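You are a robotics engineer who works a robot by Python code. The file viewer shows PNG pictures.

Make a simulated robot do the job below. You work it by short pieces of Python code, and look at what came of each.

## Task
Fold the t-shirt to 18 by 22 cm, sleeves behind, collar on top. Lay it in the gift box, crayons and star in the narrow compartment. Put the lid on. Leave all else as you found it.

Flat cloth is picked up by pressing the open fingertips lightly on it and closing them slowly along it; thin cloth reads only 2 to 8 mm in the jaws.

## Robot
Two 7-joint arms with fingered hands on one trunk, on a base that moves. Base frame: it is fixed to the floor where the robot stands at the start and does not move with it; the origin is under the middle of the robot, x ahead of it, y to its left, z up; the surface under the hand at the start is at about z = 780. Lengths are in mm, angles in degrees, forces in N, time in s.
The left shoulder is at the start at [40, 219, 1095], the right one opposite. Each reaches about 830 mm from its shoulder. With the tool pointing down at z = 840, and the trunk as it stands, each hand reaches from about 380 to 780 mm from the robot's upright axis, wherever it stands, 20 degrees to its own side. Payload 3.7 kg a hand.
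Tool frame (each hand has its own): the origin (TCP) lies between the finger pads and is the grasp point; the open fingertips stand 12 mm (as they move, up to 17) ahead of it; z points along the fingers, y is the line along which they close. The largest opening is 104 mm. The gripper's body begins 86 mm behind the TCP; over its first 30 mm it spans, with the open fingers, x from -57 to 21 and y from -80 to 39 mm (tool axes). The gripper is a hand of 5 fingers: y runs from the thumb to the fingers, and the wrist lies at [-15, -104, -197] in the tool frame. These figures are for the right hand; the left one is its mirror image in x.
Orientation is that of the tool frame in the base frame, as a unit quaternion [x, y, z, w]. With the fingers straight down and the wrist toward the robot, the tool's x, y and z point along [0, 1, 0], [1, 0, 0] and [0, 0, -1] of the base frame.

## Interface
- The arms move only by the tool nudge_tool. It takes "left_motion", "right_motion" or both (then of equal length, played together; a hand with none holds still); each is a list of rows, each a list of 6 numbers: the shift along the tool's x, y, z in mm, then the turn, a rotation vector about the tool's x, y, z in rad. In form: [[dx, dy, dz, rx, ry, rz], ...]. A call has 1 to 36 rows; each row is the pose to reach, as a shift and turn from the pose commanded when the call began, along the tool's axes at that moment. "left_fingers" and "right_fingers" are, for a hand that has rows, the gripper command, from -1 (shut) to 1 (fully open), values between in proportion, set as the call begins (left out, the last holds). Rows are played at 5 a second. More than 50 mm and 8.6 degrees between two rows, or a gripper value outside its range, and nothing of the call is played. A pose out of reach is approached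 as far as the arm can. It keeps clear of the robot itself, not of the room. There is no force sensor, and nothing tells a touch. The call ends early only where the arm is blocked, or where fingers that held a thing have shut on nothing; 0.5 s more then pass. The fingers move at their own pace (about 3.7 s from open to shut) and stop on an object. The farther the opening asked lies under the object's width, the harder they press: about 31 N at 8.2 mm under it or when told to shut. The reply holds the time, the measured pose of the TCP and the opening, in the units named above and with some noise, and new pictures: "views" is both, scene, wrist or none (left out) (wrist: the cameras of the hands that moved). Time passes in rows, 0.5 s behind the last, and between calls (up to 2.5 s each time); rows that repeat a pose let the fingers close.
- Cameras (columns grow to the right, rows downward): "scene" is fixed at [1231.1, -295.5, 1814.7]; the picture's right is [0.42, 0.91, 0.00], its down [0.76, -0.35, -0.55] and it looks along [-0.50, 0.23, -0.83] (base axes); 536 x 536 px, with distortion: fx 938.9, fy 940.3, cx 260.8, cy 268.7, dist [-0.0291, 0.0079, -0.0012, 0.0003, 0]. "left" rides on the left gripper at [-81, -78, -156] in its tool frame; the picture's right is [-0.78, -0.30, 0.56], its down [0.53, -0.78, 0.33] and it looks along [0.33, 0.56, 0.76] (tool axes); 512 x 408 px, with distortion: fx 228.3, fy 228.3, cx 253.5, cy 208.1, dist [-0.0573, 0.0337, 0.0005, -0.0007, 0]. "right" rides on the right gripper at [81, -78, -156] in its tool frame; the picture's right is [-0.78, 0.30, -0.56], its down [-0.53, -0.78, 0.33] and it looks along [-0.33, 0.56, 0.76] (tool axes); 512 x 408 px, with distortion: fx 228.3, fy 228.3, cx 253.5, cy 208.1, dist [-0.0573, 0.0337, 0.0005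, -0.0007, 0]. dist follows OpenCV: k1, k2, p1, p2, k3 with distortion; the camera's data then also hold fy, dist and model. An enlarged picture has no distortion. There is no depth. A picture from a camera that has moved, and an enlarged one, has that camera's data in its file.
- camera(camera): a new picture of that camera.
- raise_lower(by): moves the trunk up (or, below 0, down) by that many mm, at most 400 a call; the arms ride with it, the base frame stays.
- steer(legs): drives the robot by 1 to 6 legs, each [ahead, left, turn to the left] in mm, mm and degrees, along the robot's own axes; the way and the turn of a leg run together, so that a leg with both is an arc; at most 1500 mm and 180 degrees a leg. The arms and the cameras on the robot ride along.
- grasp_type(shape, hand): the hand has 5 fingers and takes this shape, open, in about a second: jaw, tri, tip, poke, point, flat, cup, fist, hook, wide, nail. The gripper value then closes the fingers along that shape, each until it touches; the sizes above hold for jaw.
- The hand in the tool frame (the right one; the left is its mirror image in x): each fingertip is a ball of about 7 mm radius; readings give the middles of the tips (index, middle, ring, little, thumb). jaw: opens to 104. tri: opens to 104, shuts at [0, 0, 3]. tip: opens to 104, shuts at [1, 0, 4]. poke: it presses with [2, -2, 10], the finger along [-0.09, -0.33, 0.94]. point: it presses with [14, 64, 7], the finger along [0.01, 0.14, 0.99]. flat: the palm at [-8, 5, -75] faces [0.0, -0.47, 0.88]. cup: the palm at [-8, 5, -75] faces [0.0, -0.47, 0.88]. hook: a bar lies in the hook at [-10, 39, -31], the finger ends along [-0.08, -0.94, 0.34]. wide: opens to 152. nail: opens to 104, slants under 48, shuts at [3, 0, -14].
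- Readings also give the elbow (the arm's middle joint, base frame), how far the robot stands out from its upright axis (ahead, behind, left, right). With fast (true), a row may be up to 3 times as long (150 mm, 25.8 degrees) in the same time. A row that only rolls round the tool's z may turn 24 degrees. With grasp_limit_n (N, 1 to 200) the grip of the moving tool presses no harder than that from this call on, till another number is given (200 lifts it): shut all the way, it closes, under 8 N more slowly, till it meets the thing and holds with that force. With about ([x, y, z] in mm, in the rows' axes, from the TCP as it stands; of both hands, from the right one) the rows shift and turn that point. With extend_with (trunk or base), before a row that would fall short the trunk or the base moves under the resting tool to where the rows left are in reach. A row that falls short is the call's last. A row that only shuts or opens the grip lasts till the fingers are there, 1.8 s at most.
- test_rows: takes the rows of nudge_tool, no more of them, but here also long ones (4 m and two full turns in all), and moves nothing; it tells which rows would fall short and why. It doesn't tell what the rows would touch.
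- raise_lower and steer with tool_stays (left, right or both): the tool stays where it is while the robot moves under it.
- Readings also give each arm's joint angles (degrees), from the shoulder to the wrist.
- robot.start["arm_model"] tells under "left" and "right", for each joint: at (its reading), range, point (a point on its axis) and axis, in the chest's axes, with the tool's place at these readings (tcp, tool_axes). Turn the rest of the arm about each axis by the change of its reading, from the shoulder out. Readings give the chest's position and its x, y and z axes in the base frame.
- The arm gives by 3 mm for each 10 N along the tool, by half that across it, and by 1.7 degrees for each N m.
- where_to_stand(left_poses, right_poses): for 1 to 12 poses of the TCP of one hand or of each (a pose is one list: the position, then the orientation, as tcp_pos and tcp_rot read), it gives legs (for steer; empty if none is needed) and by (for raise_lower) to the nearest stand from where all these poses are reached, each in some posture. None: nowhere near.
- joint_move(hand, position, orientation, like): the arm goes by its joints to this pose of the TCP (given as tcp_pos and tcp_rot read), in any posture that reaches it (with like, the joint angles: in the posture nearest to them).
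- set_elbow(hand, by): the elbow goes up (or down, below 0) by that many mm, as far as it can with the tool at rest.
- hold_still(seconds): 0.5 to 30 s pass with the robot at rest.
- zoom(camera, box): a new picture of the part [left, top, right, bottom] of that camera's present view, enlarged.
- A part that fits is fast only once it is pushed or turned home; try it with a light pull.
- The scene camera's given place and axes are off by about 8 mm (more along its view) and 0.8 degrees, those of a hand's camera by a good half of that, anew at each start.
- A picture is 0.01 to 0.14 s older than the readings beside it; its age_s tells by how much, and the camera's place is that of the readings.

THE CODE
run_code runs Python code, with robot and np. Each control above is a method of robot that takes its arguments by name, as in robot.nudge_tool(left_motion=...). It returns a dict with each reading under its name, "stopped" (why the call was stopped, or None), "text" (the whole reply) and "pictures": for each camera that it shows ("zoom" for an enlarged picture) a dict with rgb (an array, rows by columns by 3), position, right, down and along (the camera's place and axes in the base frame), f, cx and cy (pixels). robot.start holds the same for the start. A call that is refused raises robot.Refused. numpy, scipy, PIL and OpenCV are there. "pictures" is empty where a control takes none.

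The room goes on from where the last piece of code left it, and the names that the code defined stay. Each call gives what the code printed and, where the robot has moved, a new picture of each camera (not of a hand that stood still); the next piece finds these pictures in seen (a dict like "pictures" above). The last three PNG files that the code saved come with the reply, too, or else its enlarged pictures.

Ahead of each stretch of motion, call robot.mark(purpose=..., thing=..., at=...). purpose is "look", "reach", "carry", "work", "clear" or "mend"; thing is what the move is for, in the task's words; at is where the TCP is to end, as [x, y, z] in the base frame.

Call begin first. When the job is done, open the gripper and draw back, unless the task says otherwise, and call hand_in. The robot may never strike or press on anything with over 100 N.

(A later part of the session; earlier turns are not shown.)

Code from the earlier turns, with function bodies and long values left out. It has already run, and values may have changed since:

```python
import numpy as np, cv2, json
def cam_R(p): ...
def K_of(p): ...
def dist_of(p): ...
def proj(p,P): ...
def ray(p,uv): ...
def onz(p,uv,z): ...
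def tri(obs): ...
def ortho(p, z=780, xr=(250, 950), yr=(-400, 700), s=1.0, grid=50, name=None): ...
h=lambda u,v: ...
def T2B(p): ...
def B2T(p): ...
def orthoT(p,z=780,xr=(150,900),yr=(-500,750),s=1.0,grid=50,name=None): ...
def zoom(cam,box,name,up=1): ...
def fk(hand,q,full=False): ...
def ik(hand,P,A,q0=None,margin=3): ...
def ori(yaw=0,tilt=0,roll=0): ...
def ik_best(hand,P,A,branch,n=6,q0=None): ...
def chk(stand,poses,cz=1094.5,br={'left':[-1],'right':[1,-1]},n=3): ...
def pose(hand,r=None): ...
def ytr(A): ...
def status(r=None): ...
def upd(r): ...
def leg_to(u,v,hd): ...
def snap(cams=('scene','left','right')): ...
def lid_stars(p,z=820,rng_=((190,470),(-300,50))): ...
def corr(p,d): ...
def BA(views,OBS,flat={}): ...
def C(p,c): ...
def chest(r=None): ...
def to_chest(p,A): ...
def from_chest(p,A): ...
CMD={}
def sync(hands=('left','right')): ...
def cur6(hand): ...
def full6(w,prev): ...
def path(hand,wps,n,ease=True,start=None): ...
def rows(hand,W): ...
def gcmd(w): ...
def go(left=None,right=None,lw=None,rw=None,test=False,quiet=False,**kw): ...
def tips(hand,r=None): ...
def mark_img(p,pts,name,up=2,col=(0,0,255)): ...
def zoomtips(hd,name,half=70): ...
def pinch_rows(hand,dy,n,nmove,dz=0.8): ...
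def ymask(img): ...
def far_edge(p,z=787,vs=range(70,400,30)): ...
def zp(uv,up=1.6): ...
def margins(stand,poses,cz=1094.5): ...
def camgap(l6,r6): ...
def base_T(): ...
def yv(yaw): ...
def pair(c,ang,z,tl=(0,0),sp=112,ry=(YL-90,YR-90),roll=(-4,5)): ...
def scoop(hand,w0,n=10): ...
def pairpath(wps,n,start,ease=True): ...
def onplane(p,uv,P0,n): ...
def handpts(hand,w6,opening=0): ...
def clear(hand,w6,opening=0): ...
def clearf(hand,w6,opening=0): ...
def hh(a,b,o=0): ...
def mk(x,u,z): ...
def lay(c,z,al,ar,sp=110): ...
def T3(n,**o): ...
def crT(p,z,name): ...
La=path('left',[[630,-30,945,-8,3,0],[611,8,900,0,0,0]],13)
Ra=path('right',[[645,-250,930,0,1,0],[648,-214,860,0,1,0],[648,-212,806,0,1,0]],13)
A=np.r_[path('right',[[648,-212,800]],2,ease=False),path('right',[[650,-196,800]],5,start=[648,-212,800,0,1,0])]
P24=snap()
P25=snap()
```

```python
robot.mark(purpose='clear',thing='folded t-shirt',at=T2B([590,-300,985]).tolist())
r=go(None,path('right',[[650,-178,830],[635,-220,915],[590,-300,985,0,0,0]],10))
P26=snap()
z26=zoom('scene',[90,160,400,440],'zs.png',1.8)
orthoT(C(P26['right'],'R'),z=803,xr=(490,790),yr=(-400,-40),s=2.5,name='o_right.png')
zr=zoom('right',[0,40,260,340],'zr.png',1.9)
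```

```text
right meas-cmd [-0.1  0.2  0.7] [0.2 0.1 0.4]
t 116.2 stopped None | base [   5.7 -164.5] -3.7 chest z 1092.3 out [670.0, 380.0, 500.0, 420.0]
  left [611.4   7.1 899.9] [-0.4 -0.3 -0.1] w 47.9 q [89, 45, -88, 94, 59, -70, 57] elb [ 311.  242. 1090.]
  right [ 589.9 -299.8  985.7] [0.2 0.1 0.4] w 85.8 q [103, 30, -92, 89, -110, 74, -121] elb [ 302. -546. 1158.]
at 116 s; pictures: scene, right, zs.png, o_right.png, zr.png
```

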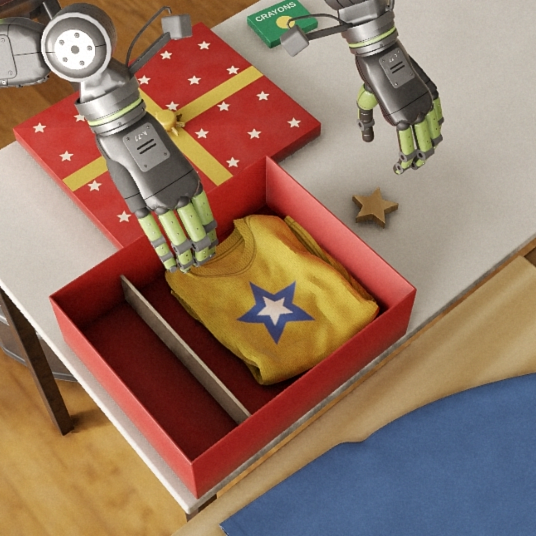

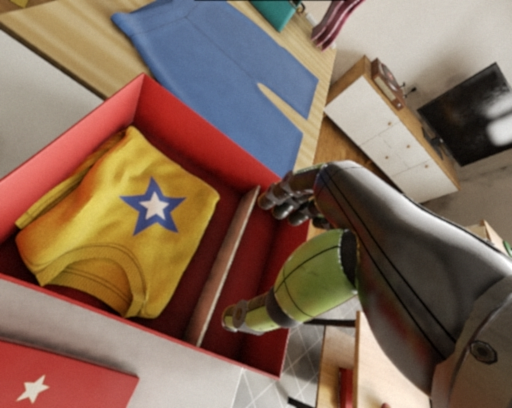

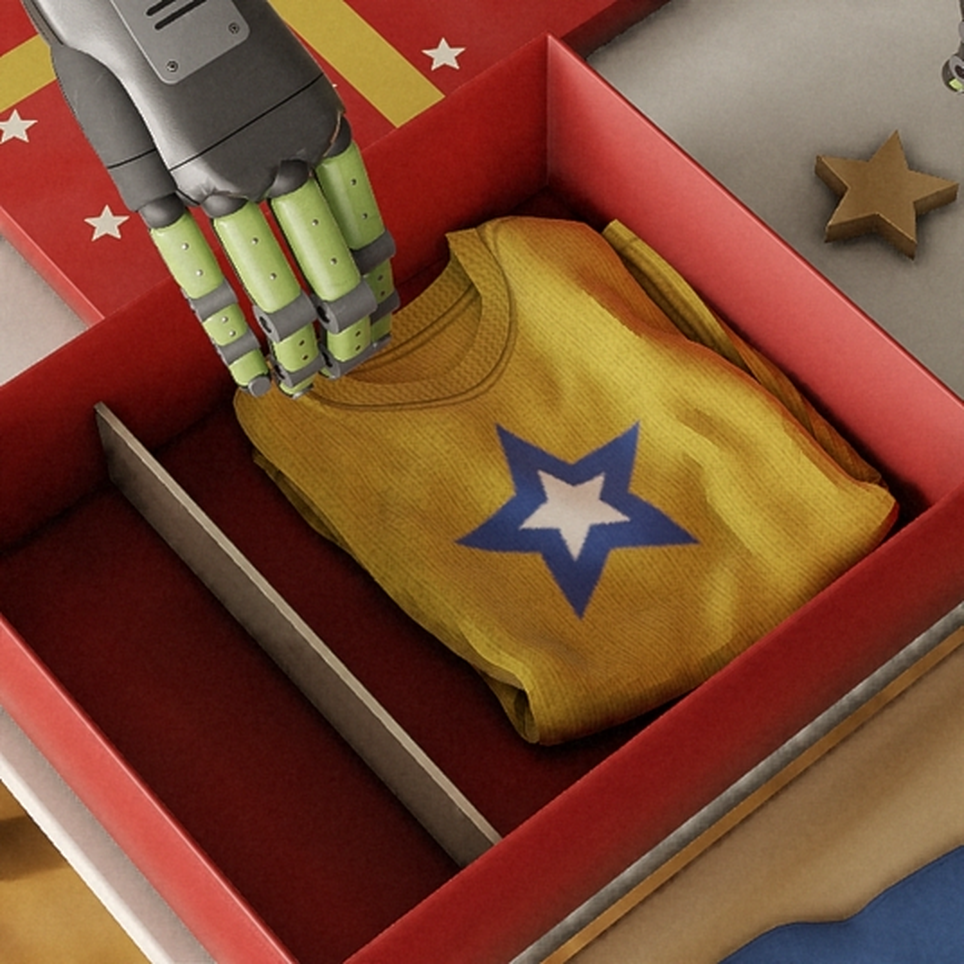

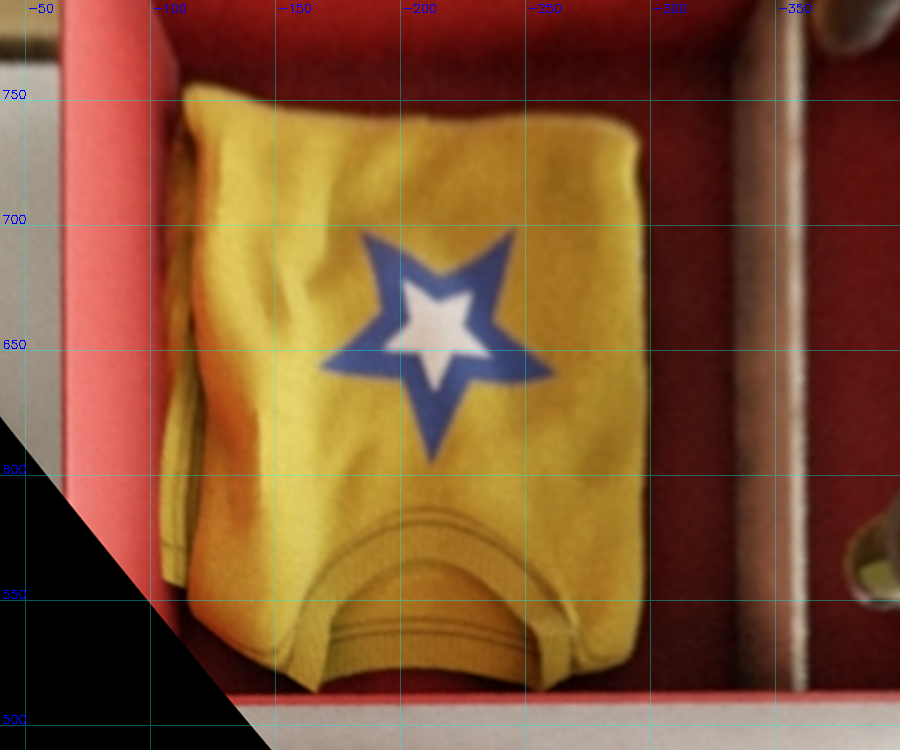

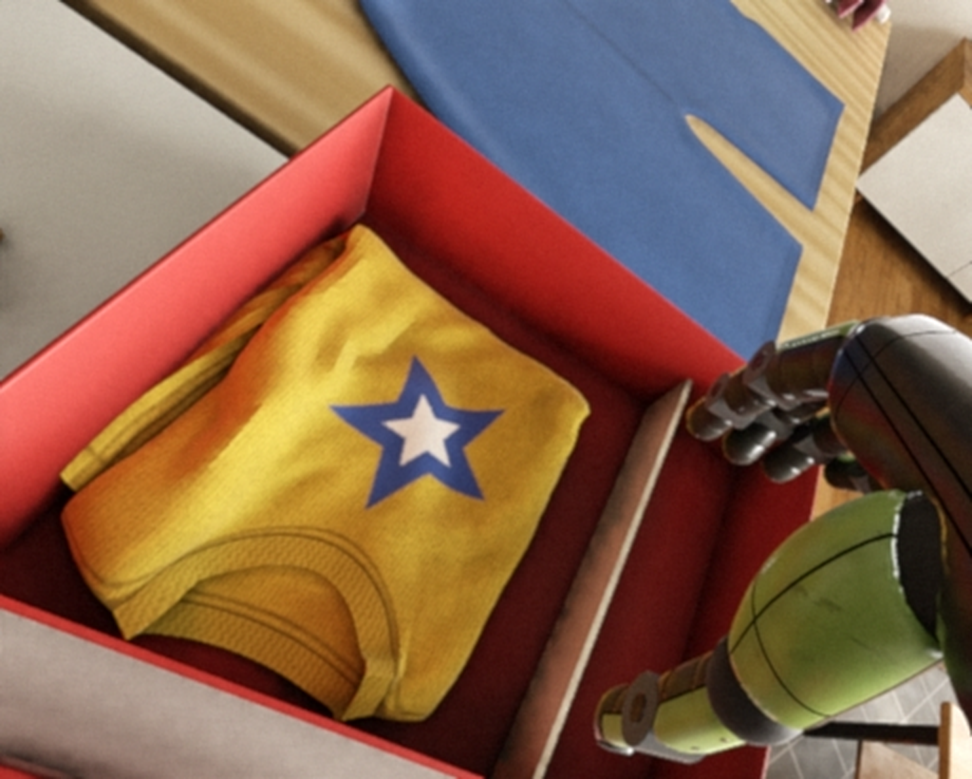

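```python
Zr,Z2=C(zr,'R'),C(z26,'S')
T3('closed L',w=(897,505),r=(360,226));T3('neck L',w=(447,234),r=(128,639));T3('star L',w=(639,421),r=(331,407));T3('strip end',w=(614,219),r=(61,476))
ps=[('left',(237,148,790),(-98,0)),('left',(610,8,792),(0,0)),('left',(592,-398,795),(0,0)),('left',(592,-398,930),(0,0)),('left',(685,-390,797),(0,0)),('left',(685,-390,797),(0,15))]
for H in [-4,-15,-22,-30]:
    for B in [(5,-165),(20,-150),(-30,-190)]:
        print(H,B,margins((B[0],B[1],H),ps))
ps=[('right',(262,144,790),(82,0)),('right',(240,148,790),(-98,0)),('right',(610,8,792),(0,0)),('right',(617,-3,792),(72,0)),('right',(592,-366,795),(0,0)),('right',(685,-380,797),(0,0))]
for H in [-4,10,25,40]:
    for B in [(5,-165),(20,-100),(-80,-165)]:
        print('R',H,B,margins((B[0],B[1],H),ps))
```

```text
closed L [ 741.1 -120.   820.2] [0.7 0.7]
neck L [ 513.6 -165.7  804.9] [1.2 1.2]
star L [ 640.7 -168.2  810.2] [1.4 1.4]
strip end [ 557.1 -108.3  810.6] [0.7 0.7]
-4 (5, -165) [15, 44, -20, -15, -62, -41]
-4 (20, -150) [11, 42, -25, -20, -63, -44]
-4 (-30, -190) [24, 47, -19, -14, -69, -46]
-15 (5, -165) [12, 42, 12, 14, -23, 1]
-15 (20, -150) [8, 38, 10, 11, -22, 0]
-15 (-30, -190) [21, 45, 14, 16, -32, -7]
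-22 (5, -165) [12, 36, 24, 22, 6, 21]
-22 (20, -150) [8, 33, 22, 23, 7, 19]
-22 (-30, -190) [20, 45, 27, 26, -10, 22]
-30 (5, -165) [7, 30, 29, 25, 31, 35]
-30 (20, -150) [6, 27, 33, 26, 30, 33]
-30 (-30, -190) [10, 39, 34, 26, 32, 37]
R -4 (5, -165) [-7, -185, -22, -92, 32, 28]
R -4 (20, -100) [8, -134, 10, -81, 33, 20]
R -4 (-80, -165) [-9, -181, -70, -143, 32, -26]
R 10 (5, -165) [10, -126, 17, -61, 28, 35]
R 10 (20, -100) [21, -77, 27, -53, 30, 27]
R 10 (-80, -165) [12, -119, -18, -110, 34, 13]
R 25 (5, -165) [25, -58, 31, -33, 27, 34]
R 25 (20, -100) [24, -11, 26, -29, 30, 34]
R 25 (-80, -165) [31, -50, 33, -79, 33, 25]
R 40 (5, -165) [22, 2, 30, -13, 22, 33]
R 40 (20, -100) [16, 12, 25, -13, 24, 22]
R 40 (-80, -165) [30, 5, 29, -57, 34, 34]
at 116 s; pictures: none, as the robot has not moved
```

```python
orthoT(C(P26['left'],'L'),z=792,xr=(560,665),yr=(-55,55),s=7,grid=10,name='o_star.png')
robot.mark(purpose='reach',thing='star',at=T2B([611,7,792]).tolist())
r=upd(robot.grasp_type(shape='tip',hand='left')); print(r['left_fingertips'],r['left_grip_width'])
sync(['left'])
r=go(path('left',[[610.5,7.5,822,0,0,0]],9),None,lw=48)
print(r['left_fingertips']); print(tips('left').round(1))
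P27=snap(('scene','left'))
t=tips('left'); g=t.copy(); g[:,2]=790
mark_img(C(P27['left'],'L'),np.r_[t,g],'left_2.png')
orthoT(C(P27['left'],'L'),z=792,xr=(560,665),yr=(-55,55),s=7,grid=10,name='o_star2.png')
```

```text
[[-1.0, 59.3, 1.3], [9.2, -4.2, -44.9], [24.7, -6.3, -52.9], [36.2, -8.9, -57.1], [0.3, -58.7, 1.7]] 99.3
left meas-cmd [-0.6 -0.2  0.3] [-0.  -0.1 -0.1]
t 119.4 stopped None | base [   5.7 -164.5] -3.7 chest z 1092.3 out [670.0, 380.0, 490.0, 420.0]
  left [609.9   7.3 822.3] [-0.  -0.1 -0.1] w 46.5 q [80, 45, -89, 93, 51, -64, 62] elb [ 310.  241. 1053.]
  right [ 590.  -299.2  985.5] [0.1 0.  0.3] w 85.8 q [103, 29, -92, 88, -110, 74, -121] elb [ 302. -546. 1158.]
[[0.0, 30.9, 4.4], [9.5, -4.3, -46.9], [24.7, -6.9, -54.9], [36.3, -7.4, -61.6], [0.0, -32.1, 2.8]]
[[640.8   7.3 817.9]
 [605.7  16.9 869.2]
 [603.1  32.1 877.2]
 [602.7  43.7 883.9]
 [577.8   7.3 819.6]]
at 119 s; pictures: scene, left, o_star.png, left_2.png, o_star2.png
```

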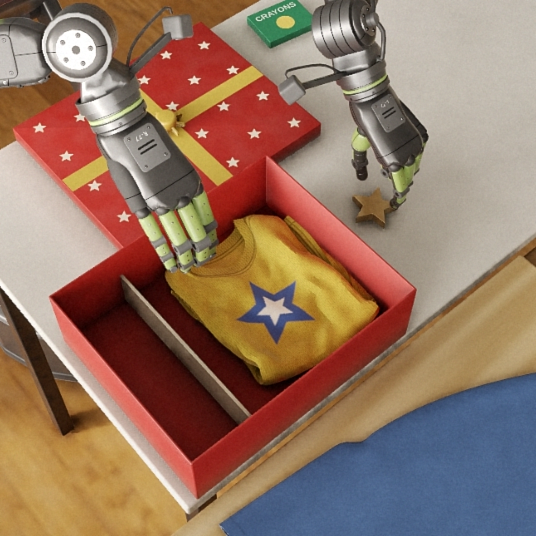

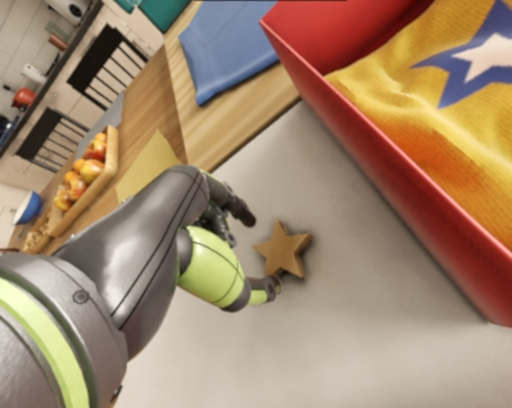

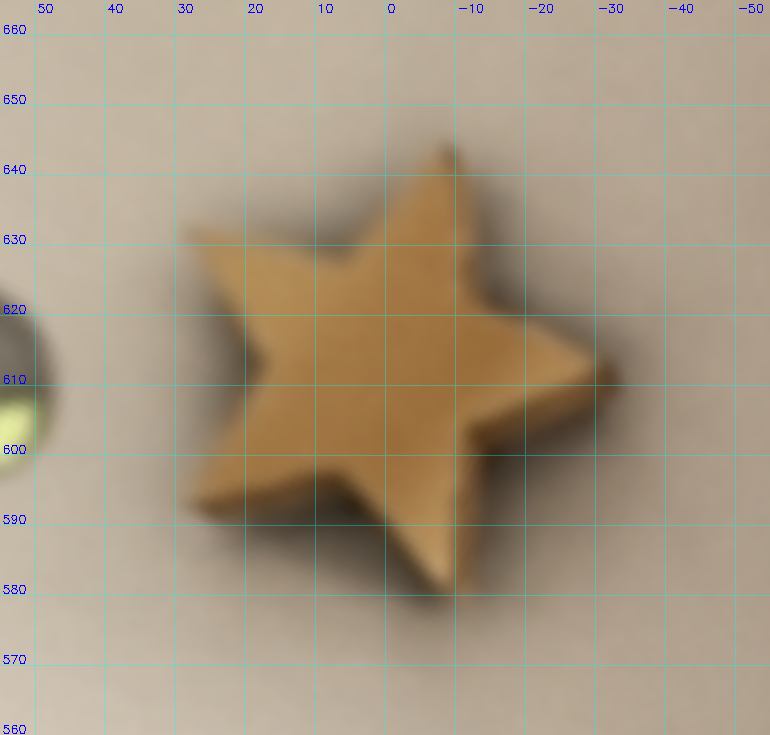

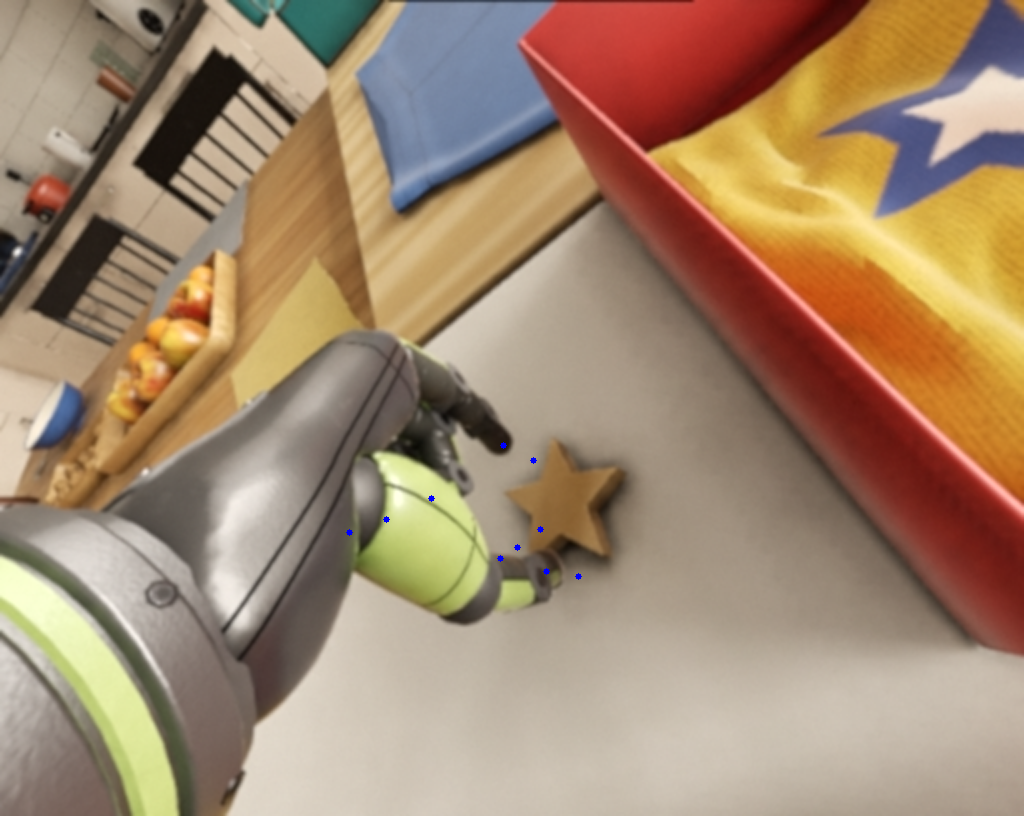

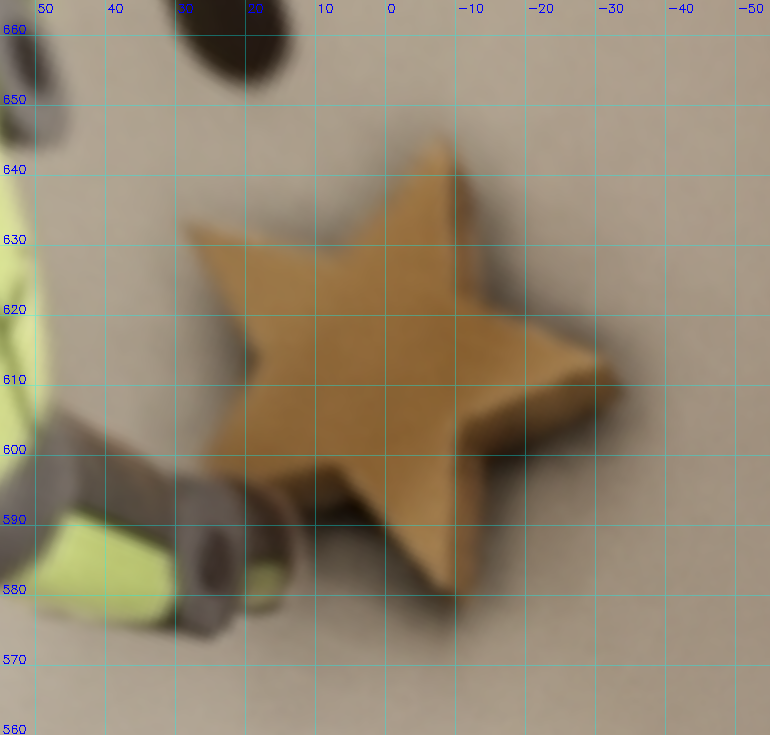

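```python
A=path('left',[[613.3,9,792,0,1.5,0]],4)
r=go(A,None,quiet=True); print(pose('left')[0].round(1))
r=go(np.array([A[-1]]*3),None,lw=0,grasp_limit_n=10)
print(r['left_fingertips'])
robot.mark(purpose='carry',thing='star',at=T2B([700,-388,797]).tolist())
r=go(path('left',[[613,9,815],[620,0,880],[640,-30,935,10,3,0]],9),None)
zoomtips('left','zl.png',70);
```

```text
[613.7   9.  792.4]
left meas-cmd [-0.1  0.1  0.2] [-0.   0.1  0. ]
t 122.7 stopped None | base [   5.7 -164.5] -3.7 chest z 1093.5 out [670.0, 380.0, 490.0, 420.0]
  left [613.2   9.1 792.2] [-0.   1.6  0. ] w 25.4 q [78, 44, -91, 92, 46, -59, 65] elb [ 309.  239. 1042.]
  right [ 590.  -299.2  985.5] [0.2 0.  0.3] w 85.8 q [103, 29, -92, 89, -110, 74, -121] elb [ 302. -546. 1158.]
[[0.3, 20.2, 4.2], [8.8, -2.4, -55.5], [25.0, -5.7, -63.6], [36.3, -6.8, -68.1], [0.1, -20.6, 2.5]]
left meas-cmd [-0.6 -0.1  0.5] [0.3 0.3 0.2]
t 125.0 stopped None | base [   5.7 -164.5] -3.7 chest z 1091.7 out [670.0, 380.0, 450.0, 420.0]
  left [639.4 -30.1 935.5] [10.3  3.3  0.2] w 24.4 q [92, 35, -86, 88, 54, -79, 69] elb [ 342.  195. 1104.]
  right [ 590.1 -299.6  985.4] [0.2 0.  0.3] w 85.8 q [103, 29, -92, 88, -110, 74, -121] elb [ 302. -546. 1157.]
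at 125 s; pictures: scene, left, zl.png
```

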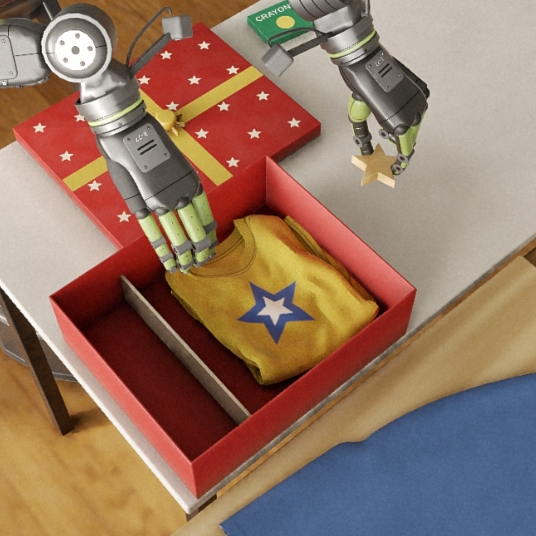

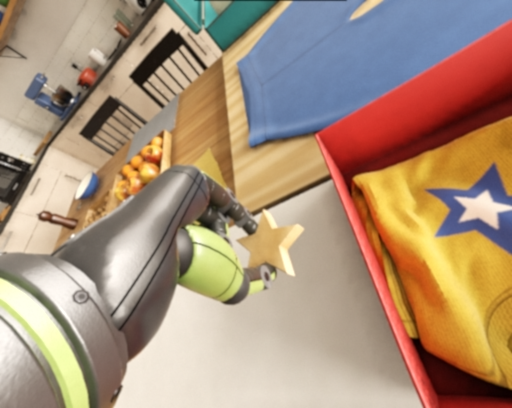

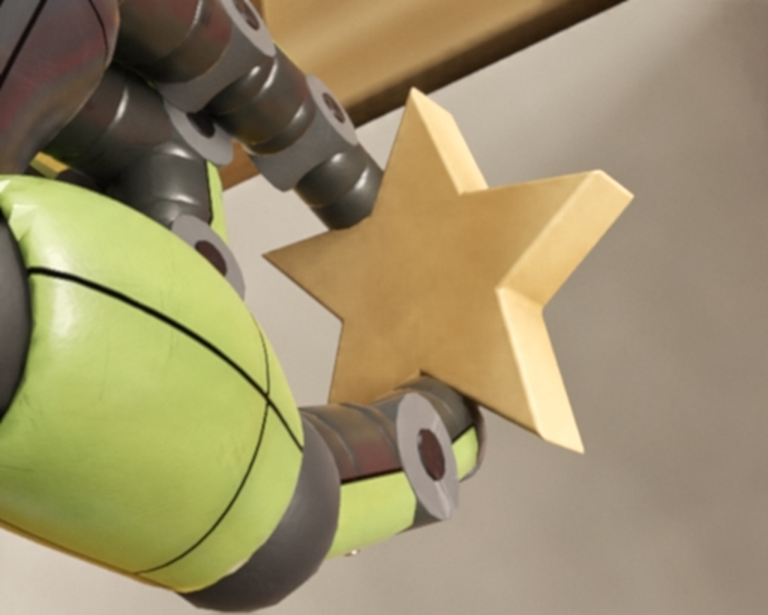

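```python
r=upd(robot.steer(legs=[leg_to(0,-172,-26)])); status(); sync()
A=path('left',[[680,-360,930,-22,2,0],[705,-384,905,-28,1.5,0]],6)
t=go(list(A)+[[705,-385,796,-28,1.5,0]],None,test=True)
if 'every row is in reach' in t['text']:
    r=go(A,None)
    P28=snap(('scene','left'))
    orthoT(C(P28['left'],'L'),z=843,xr=(560,800),yr=(-460,-280),s=4,grid=10,name='o_a.png')
    orthoT(C(P28['left'],'L'),z=888,xr=(560,800),yr=(-460,-280),s=4,grid=10,name='o_b.png')
    z=zoom('scene',[100,250,320,470],'zs.png',1.6)
```

```text
t 126.7 stopped None | base [   0.5 -177.3] -26.5 chest z 1091.6 out [670.0, 380.0, 450.0, 420.0]
  left [ 637.9 -292.7  935.3] [-12.6   3.2   0.1] w 24.4 q [92, 35, -86, 88, 54, -79, 68] elb [ 450.   30. 1103.]
  right [ 488.4 -521.9  985.2] [-22.7   0.1   0.4] w 85.8 q [103, 29, -92, 88, -110, 74, -121] elb [ 127. -638. 1157.]
every row is in reach
left fingertips at the last pose, as now bent (base frame): [[802.0, -189.0, 793.0], [779.0, -175.0, 853.0], [781.0, -159.0, 859.0], [781.0, -148.0, 865.0], [761.0, -180.0, 792.0]]
left meas-cmd [0.2 0.9 0.1] [0.1 0.1 0. ]
t 129.0 stopped None | base [   0.5 -177.3] -26.5 chest z 1091.6 out [770.0, 380.0, 350.0, 420.0]
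  left [ 705.2 -383.1  905.1] [-27.9   1.6   0. ] w 24.8 q [88, 15, -82, 47, 62, -61, 35] elb [ 441.  -79. 1084.]
  right [ 488.2 -522.7  985.1] [-22.7   0.1   0.4] w 85.8 q [103, 30, -92, 89, -110, 74, -121] elb [ 127. -638. 1157.]
at 129 s; pictures: scene, right, left, o_a.png, o_b.png, zs.png
```

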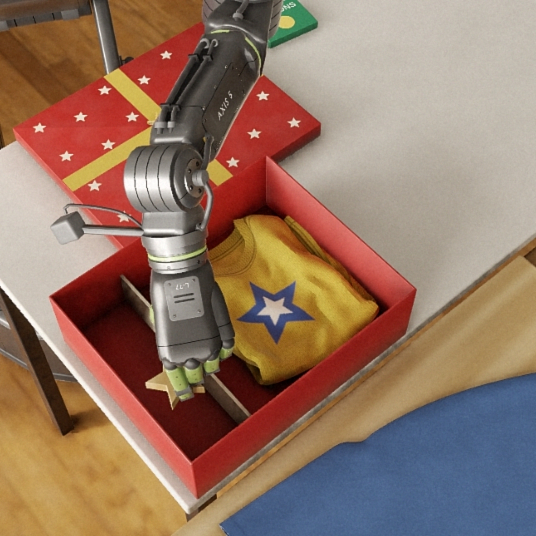

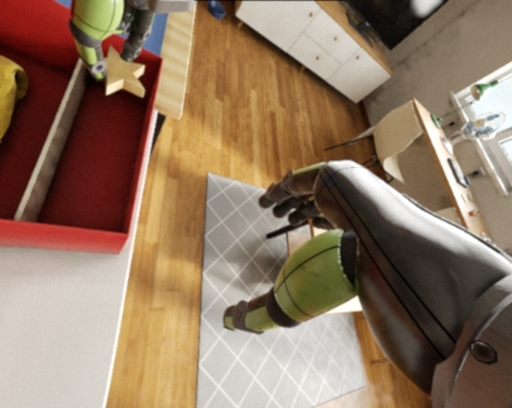

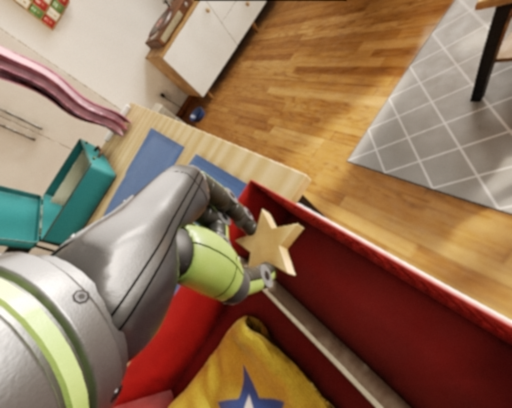

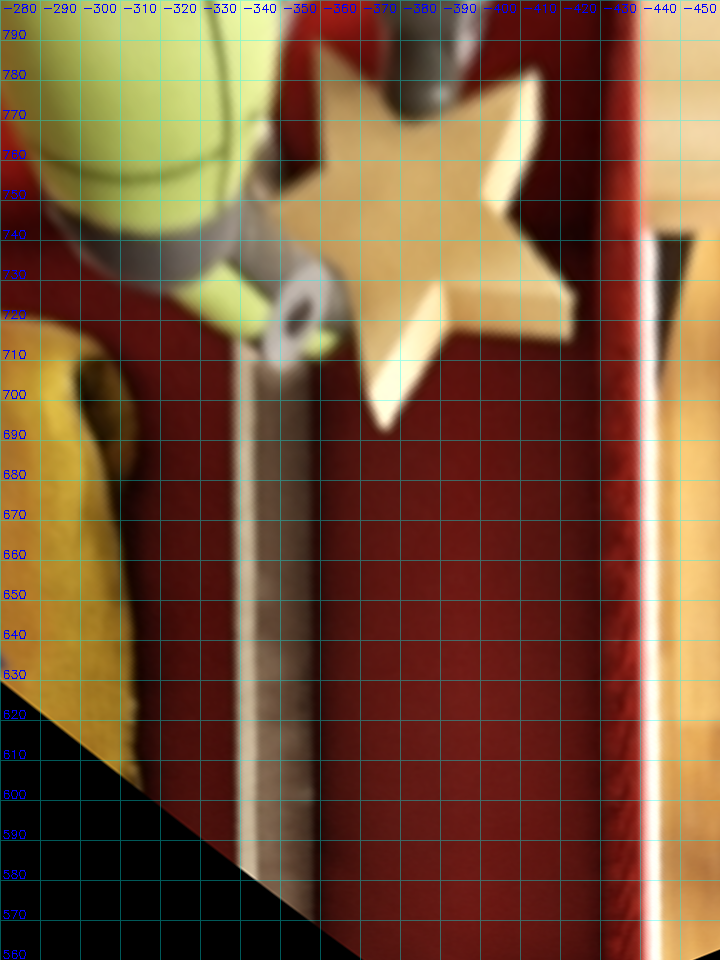

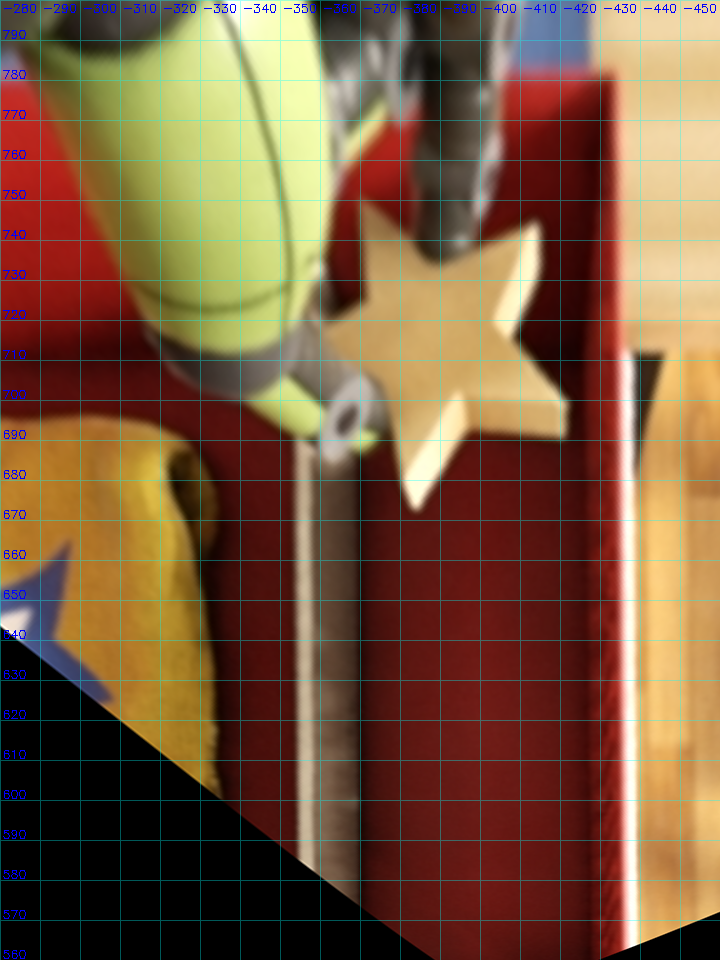

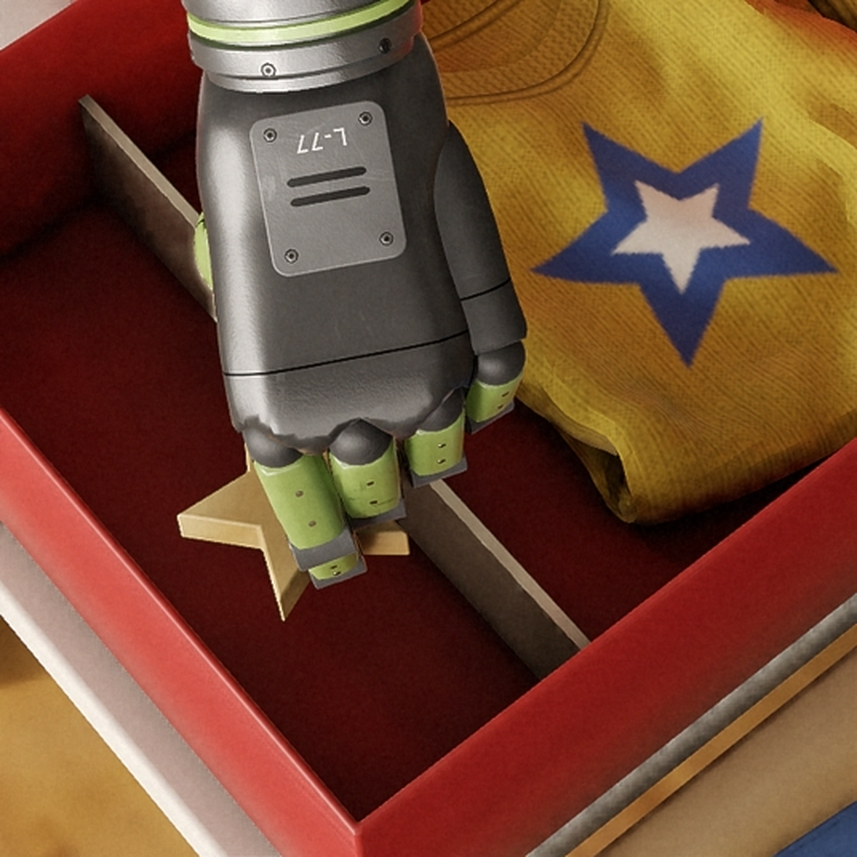

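```python
A=path('left',[[705,-388,870],[705,-388.5,795.5]],9)
r=go(A,None)
d=pose('left')[0]-CMD['left'][0]
if np.linalg.norm(d)<3.5 and not r['stopped']:
    robot.mark(purpose='clear',thing='star',at=T2B([700,-385,915]).tolist())
    B=np.r_[[A[-1]]*3,path('left',[[705,-388.5,860],[695,-380,925]],7)]
    r=go(B,None,lw=38)
z=zoom('scene',[100,280,320,500],'zs.png',1.6)
```

```text
left meas-cmd [1.  0.6 0.1] [0.1 0.1 0. ]
t 131.3 stopped None | base [   0.5 -177.3] -26.5 chest z 1091.8 out [770.0, 380.0, 330.0, 420.0]
  left [ 706.  -387.9  795.6] [-27.9   1.6   0. ] w 24.8 q [79, 11, -86, 40, 59, -49, 36] elb [ 430.  -96. 1032.]
  right [ 488.1 -522.6  985.2] [-22.7   0.1   0.4] w 85.8 q [103, 30, -92, 89, -110, 74, -121] elb [ 127. -638. 1157.]
left meas-cmd [-0.1  0.7  0.7] [0.1 0.1 0. ]
t 134.3 stopped None | base [   0.5 -177.3] -26.5 chest z 1091.8 out [760.0, 380.0, 360.0, 420.0]
  left [ 694.9 -379.3  925.7] [-27.9   1.6   0. ] w 37.3 q [90, 17, -83, 52, 63, -64, 38] elb [ 444.  -66. 1095.]
  right [ 488.1 -522.6  985.3] [-22.7   0.1   0.4] w 85.8 q [103, 30, -92, 89, -110, 74, -121] elb [ 127. -638. 1157.]
at 134 s; pictures: scene, left, zs.png
```

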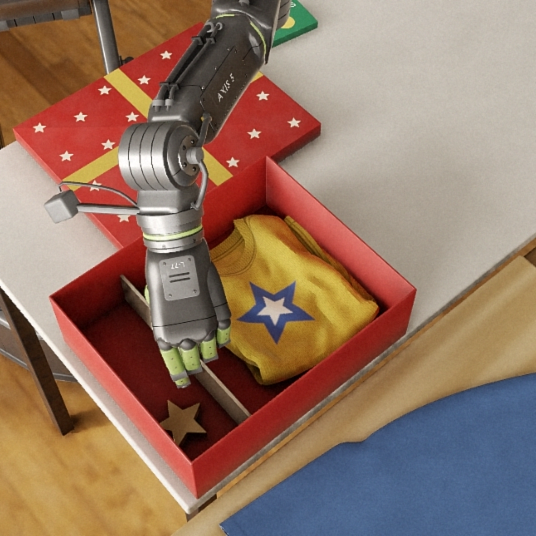

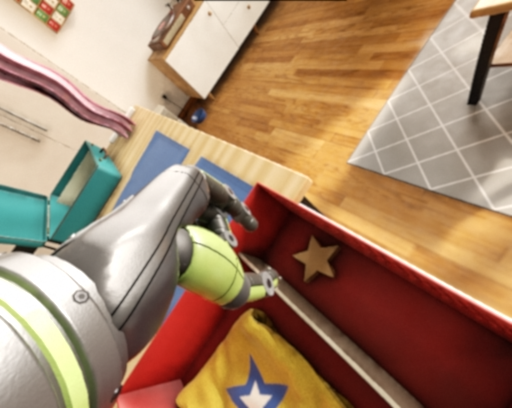

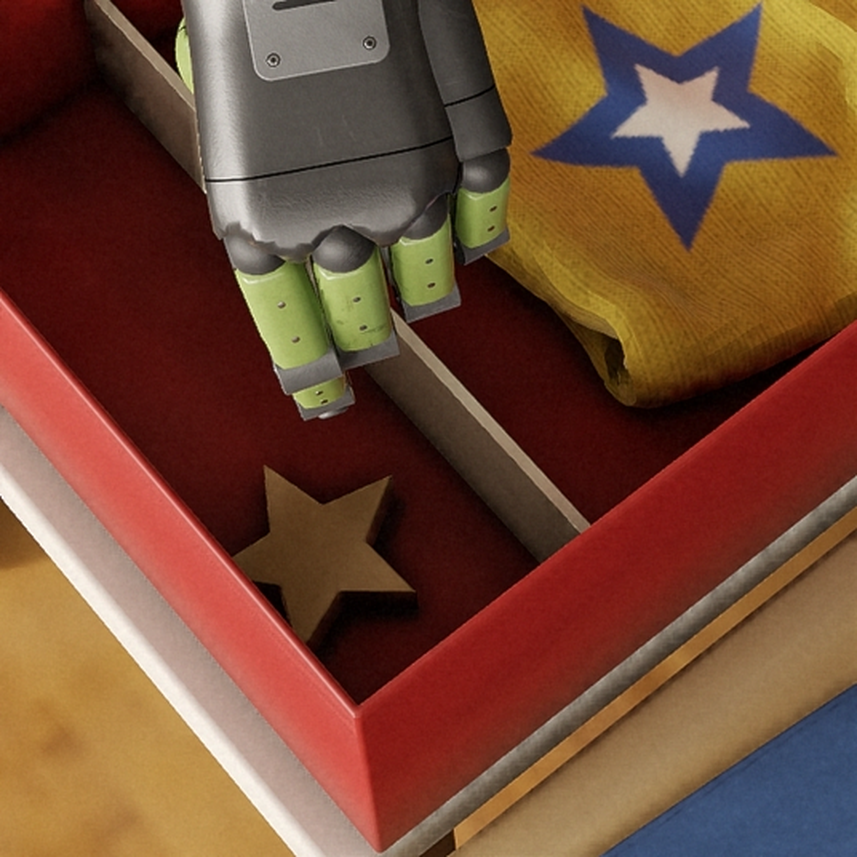

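```python
A=path('left',[[560,-170,935,-45,1,0],[400,50,915,-72,1,0],[270,140,870,-94,1,0],[239,148,830,-98,1,0]],22)
t=go(list(A)+[[239,148,792,-98,1,0]],None,test=True)
if 'every row is in reach' in t['text']:
    robot.mark(purpose='reach',thing='crayons',at=T2B([239,148,792]).tolist())
    r=upd(robot.grasp_type(shape='jaw',hand='left'))
    r=go(A,None,lw=104)
    P29=snap(('scene','left'))
    t=tips('left'); g=t.copy(); g[:,2]=790; print(t.round(1))
    mark_img(C(P29['left'],'L'),np.r_[t,g],'left_2.png')
    crT(C(P29['left'],'L'),794,'o_c1.png')
```

```text
every row is in reach
left fingertips at the last pose, as now bent (base frame): [[195.0, 181.0, 788.0], [199.0, 212.0, 838.0], [215.0, 218.0, 847.0], [227.0, 220.0, 853.0], [188.0, 233.0, 788.0]]
left meas-cmd [ 0.7  0.2 -0.5] [0.2 0.1 0.3]
t 140.9 stopped None | base [   0.5 -177.3] -26.5 chest z 1090.3 out [660.0, 390.0, 570.0, 420.0]
  left [239.7 148.2 829.5] [-97.8   1.1   0.3] w 98.0 q [82, 147, -104, 131, 122, -73, -99] elb [  -8.  285. 1121.]
  right [ 487.5 -520.7  986.1] [-22.6   0.1   0.3] w 85.8 q [103, 29, -92, 88, -109, 74, -121] elb [ 127. -637. 1156.]
[[224.8  91.7 827.8]
 [242.7  88.  827.2]
 [257.9  85.5 830.4]
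 [274.3  86.8 849.8]
 [247.  207.7 827.9]]
at 141 s; pictures: scene, left, left_2.png, o_c1.png
```

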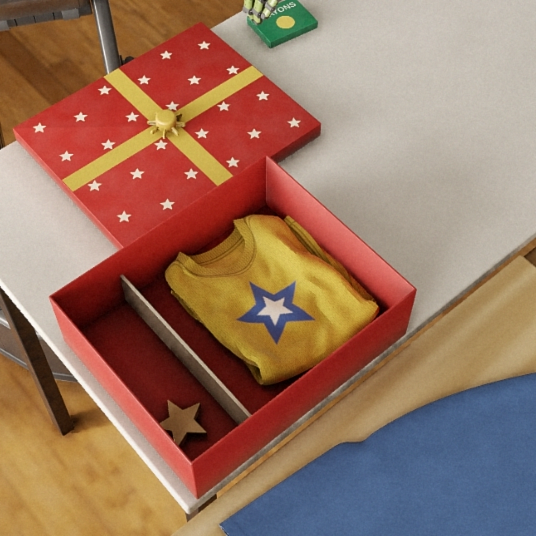

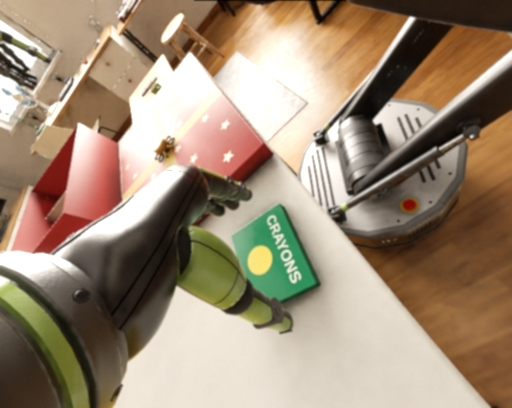

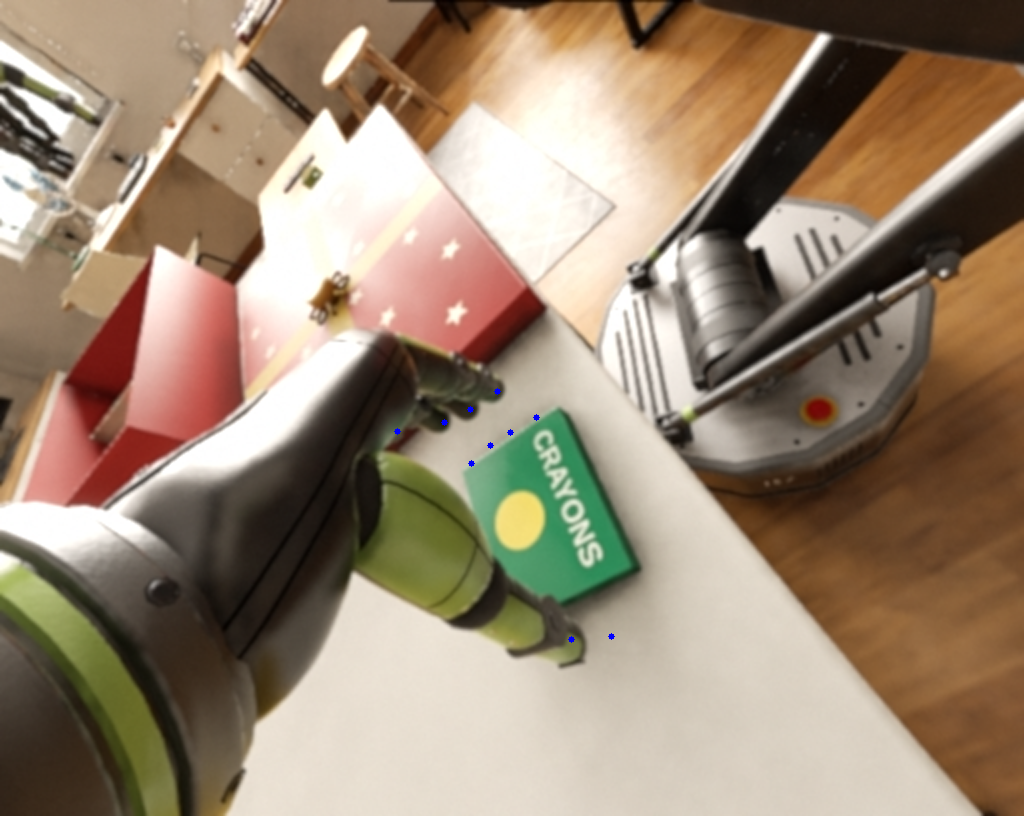

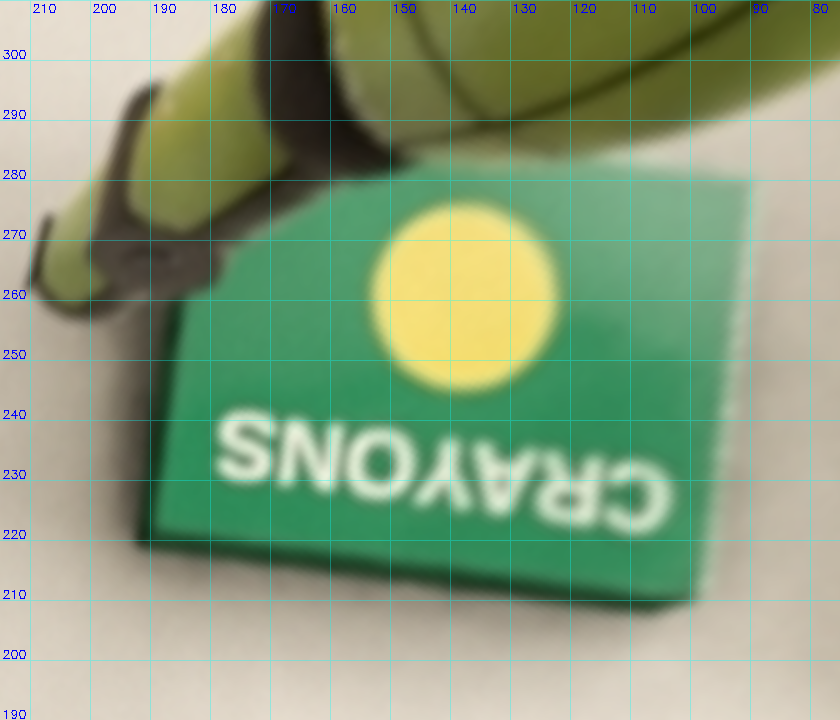

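```python
r=go(path('left',[[236,143.5,815],[236,143.5,793]],5),None)
print(tips('left').round(1))
zoomtips('left','zl.png',110);
```

```text
left meas-cmd [ 0.3  0.7 -0.6] [-0.1  0.2  0. ]
t 144.5 stopped None | base [   0.5 -177.3] -26.5 chest z 1090.7 out [660.0, 390.0, 560.0, 420.0]
  left [236.3 144.2 792.4] [-98.1   1.2   0. ] w 98.0 q [74, 141, -112, 130, 123, -61, -106] elb [  23.  295. 1147.]
  right [ 487.5 -520.7  986. ] [-22.6   0.1   0.3] w 85.8 q [103, 29, -92, 88, -110, 74, -121] elb [ 127. -637. 1156.]
[[221.1  87.7 790.9]
 [239.1  83.9 790.2]
 [254.3  81.4 793.3]
 [270.8  82.6 812.7]
 [243.8 203.7 790.7]]
at 145 s; pictures: scene, left, zl.png
```

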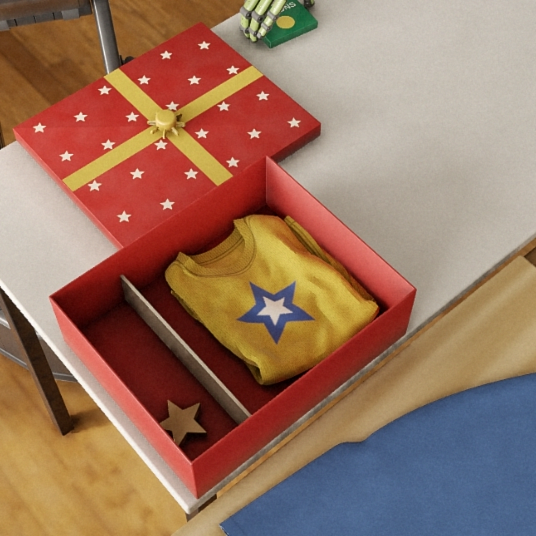

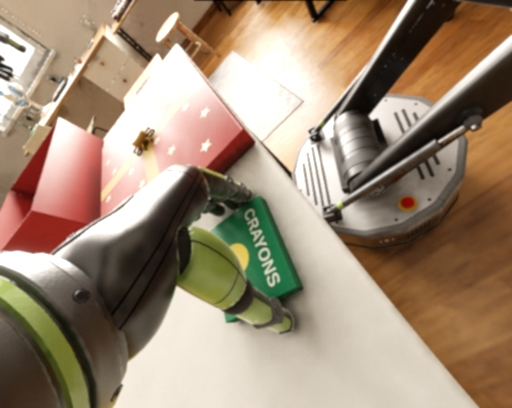

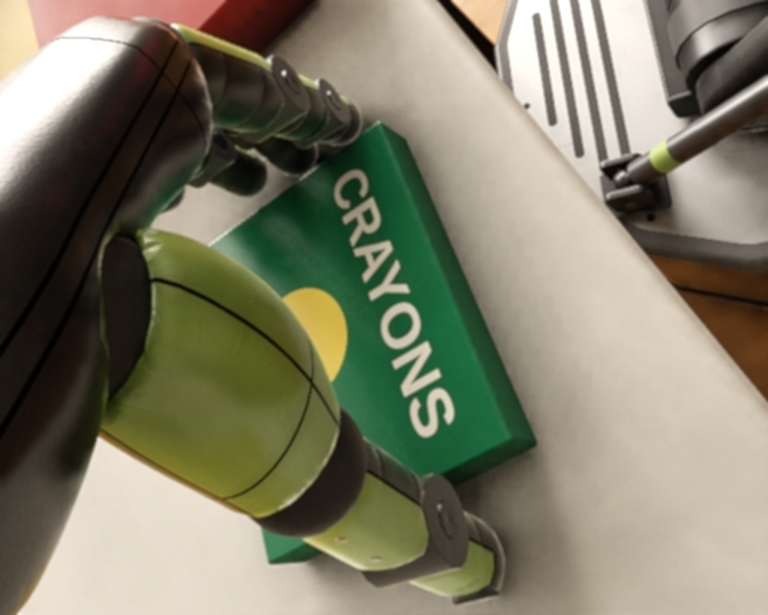

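```python
A=np.array([[236,143.5,791.5,-98,1,0]]*5)
r=go(A,None,lw=60,grasp_limit_n=12)
print(r['left_fingertips'])
robot.mark(purpose='carry',thing='crayons',at=T2B([596,-401,795]).tolist())
r=go(path('left',[[237,143,810],[250,138,860,-96,1,0]],5),None)
print(r['left_fingertips'])
zc=zoomtips('left','zl.png',110)
P30=snap(('scene','left'))
```

```text
left meas-cmd [0.5 1.1 0.8] [-0.1  0.2  0.3]
t 147.9 stopped None | base [   0.5 -177.3] -26.5 chest z 1090.8 out [660.0, 390.0, 560.0, 420.0]
  left [236.5 144.6 792.3] [-98.1   1.2   0.3] w 84.2 q [75, 141, -112, 129, 123, -61, -106] elb [  23.  295. 1146.]
  right [ 487.4 -520.7  986. ] [-22.6   0.1   0.3] w 85.8 q [103, 29, -92, 88, -110, 74, -121] elb [ 128. -637. 1156.]
[[-6.4, 50.8, 4.1], [11.5, 51.4, 4.4], [27.6, 50.9, -0.3], [42.6, 46.8, -14.1], [0.5, -48.5, 2.5]]
left meas-cmd [ 0.7  0.3 -0.5] [0.1 0.  0. ]
t 149.3 stopped None | base [   0.5 -177.3] -26.5 chest z 1090.7 out [660.0, 390.0, 560.0, 420.0]
  left [250.7 138.3 859.5] [-95.9   1.    0. ] w 85.1 q [71, 145, -96, 133, 131, -68, -99] elb [   8.  284. 1169.]
  right [ 487.6 -520.8  986. ] [-22.6   0.1   0.3] w 85.8 q [103, 29, -92, 88, -110, 74, -121] elb [ 127. -637. 1156.]
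[[-6.4, 50.8, 4.1], [11.5, 51.4, 4.4], [27.7, 50.6, 0.4], [42.6, 46.8, -14.1], [1.4, -48.8, 3.6]]
at 149 s; pictures: scene, left, zl.png
```

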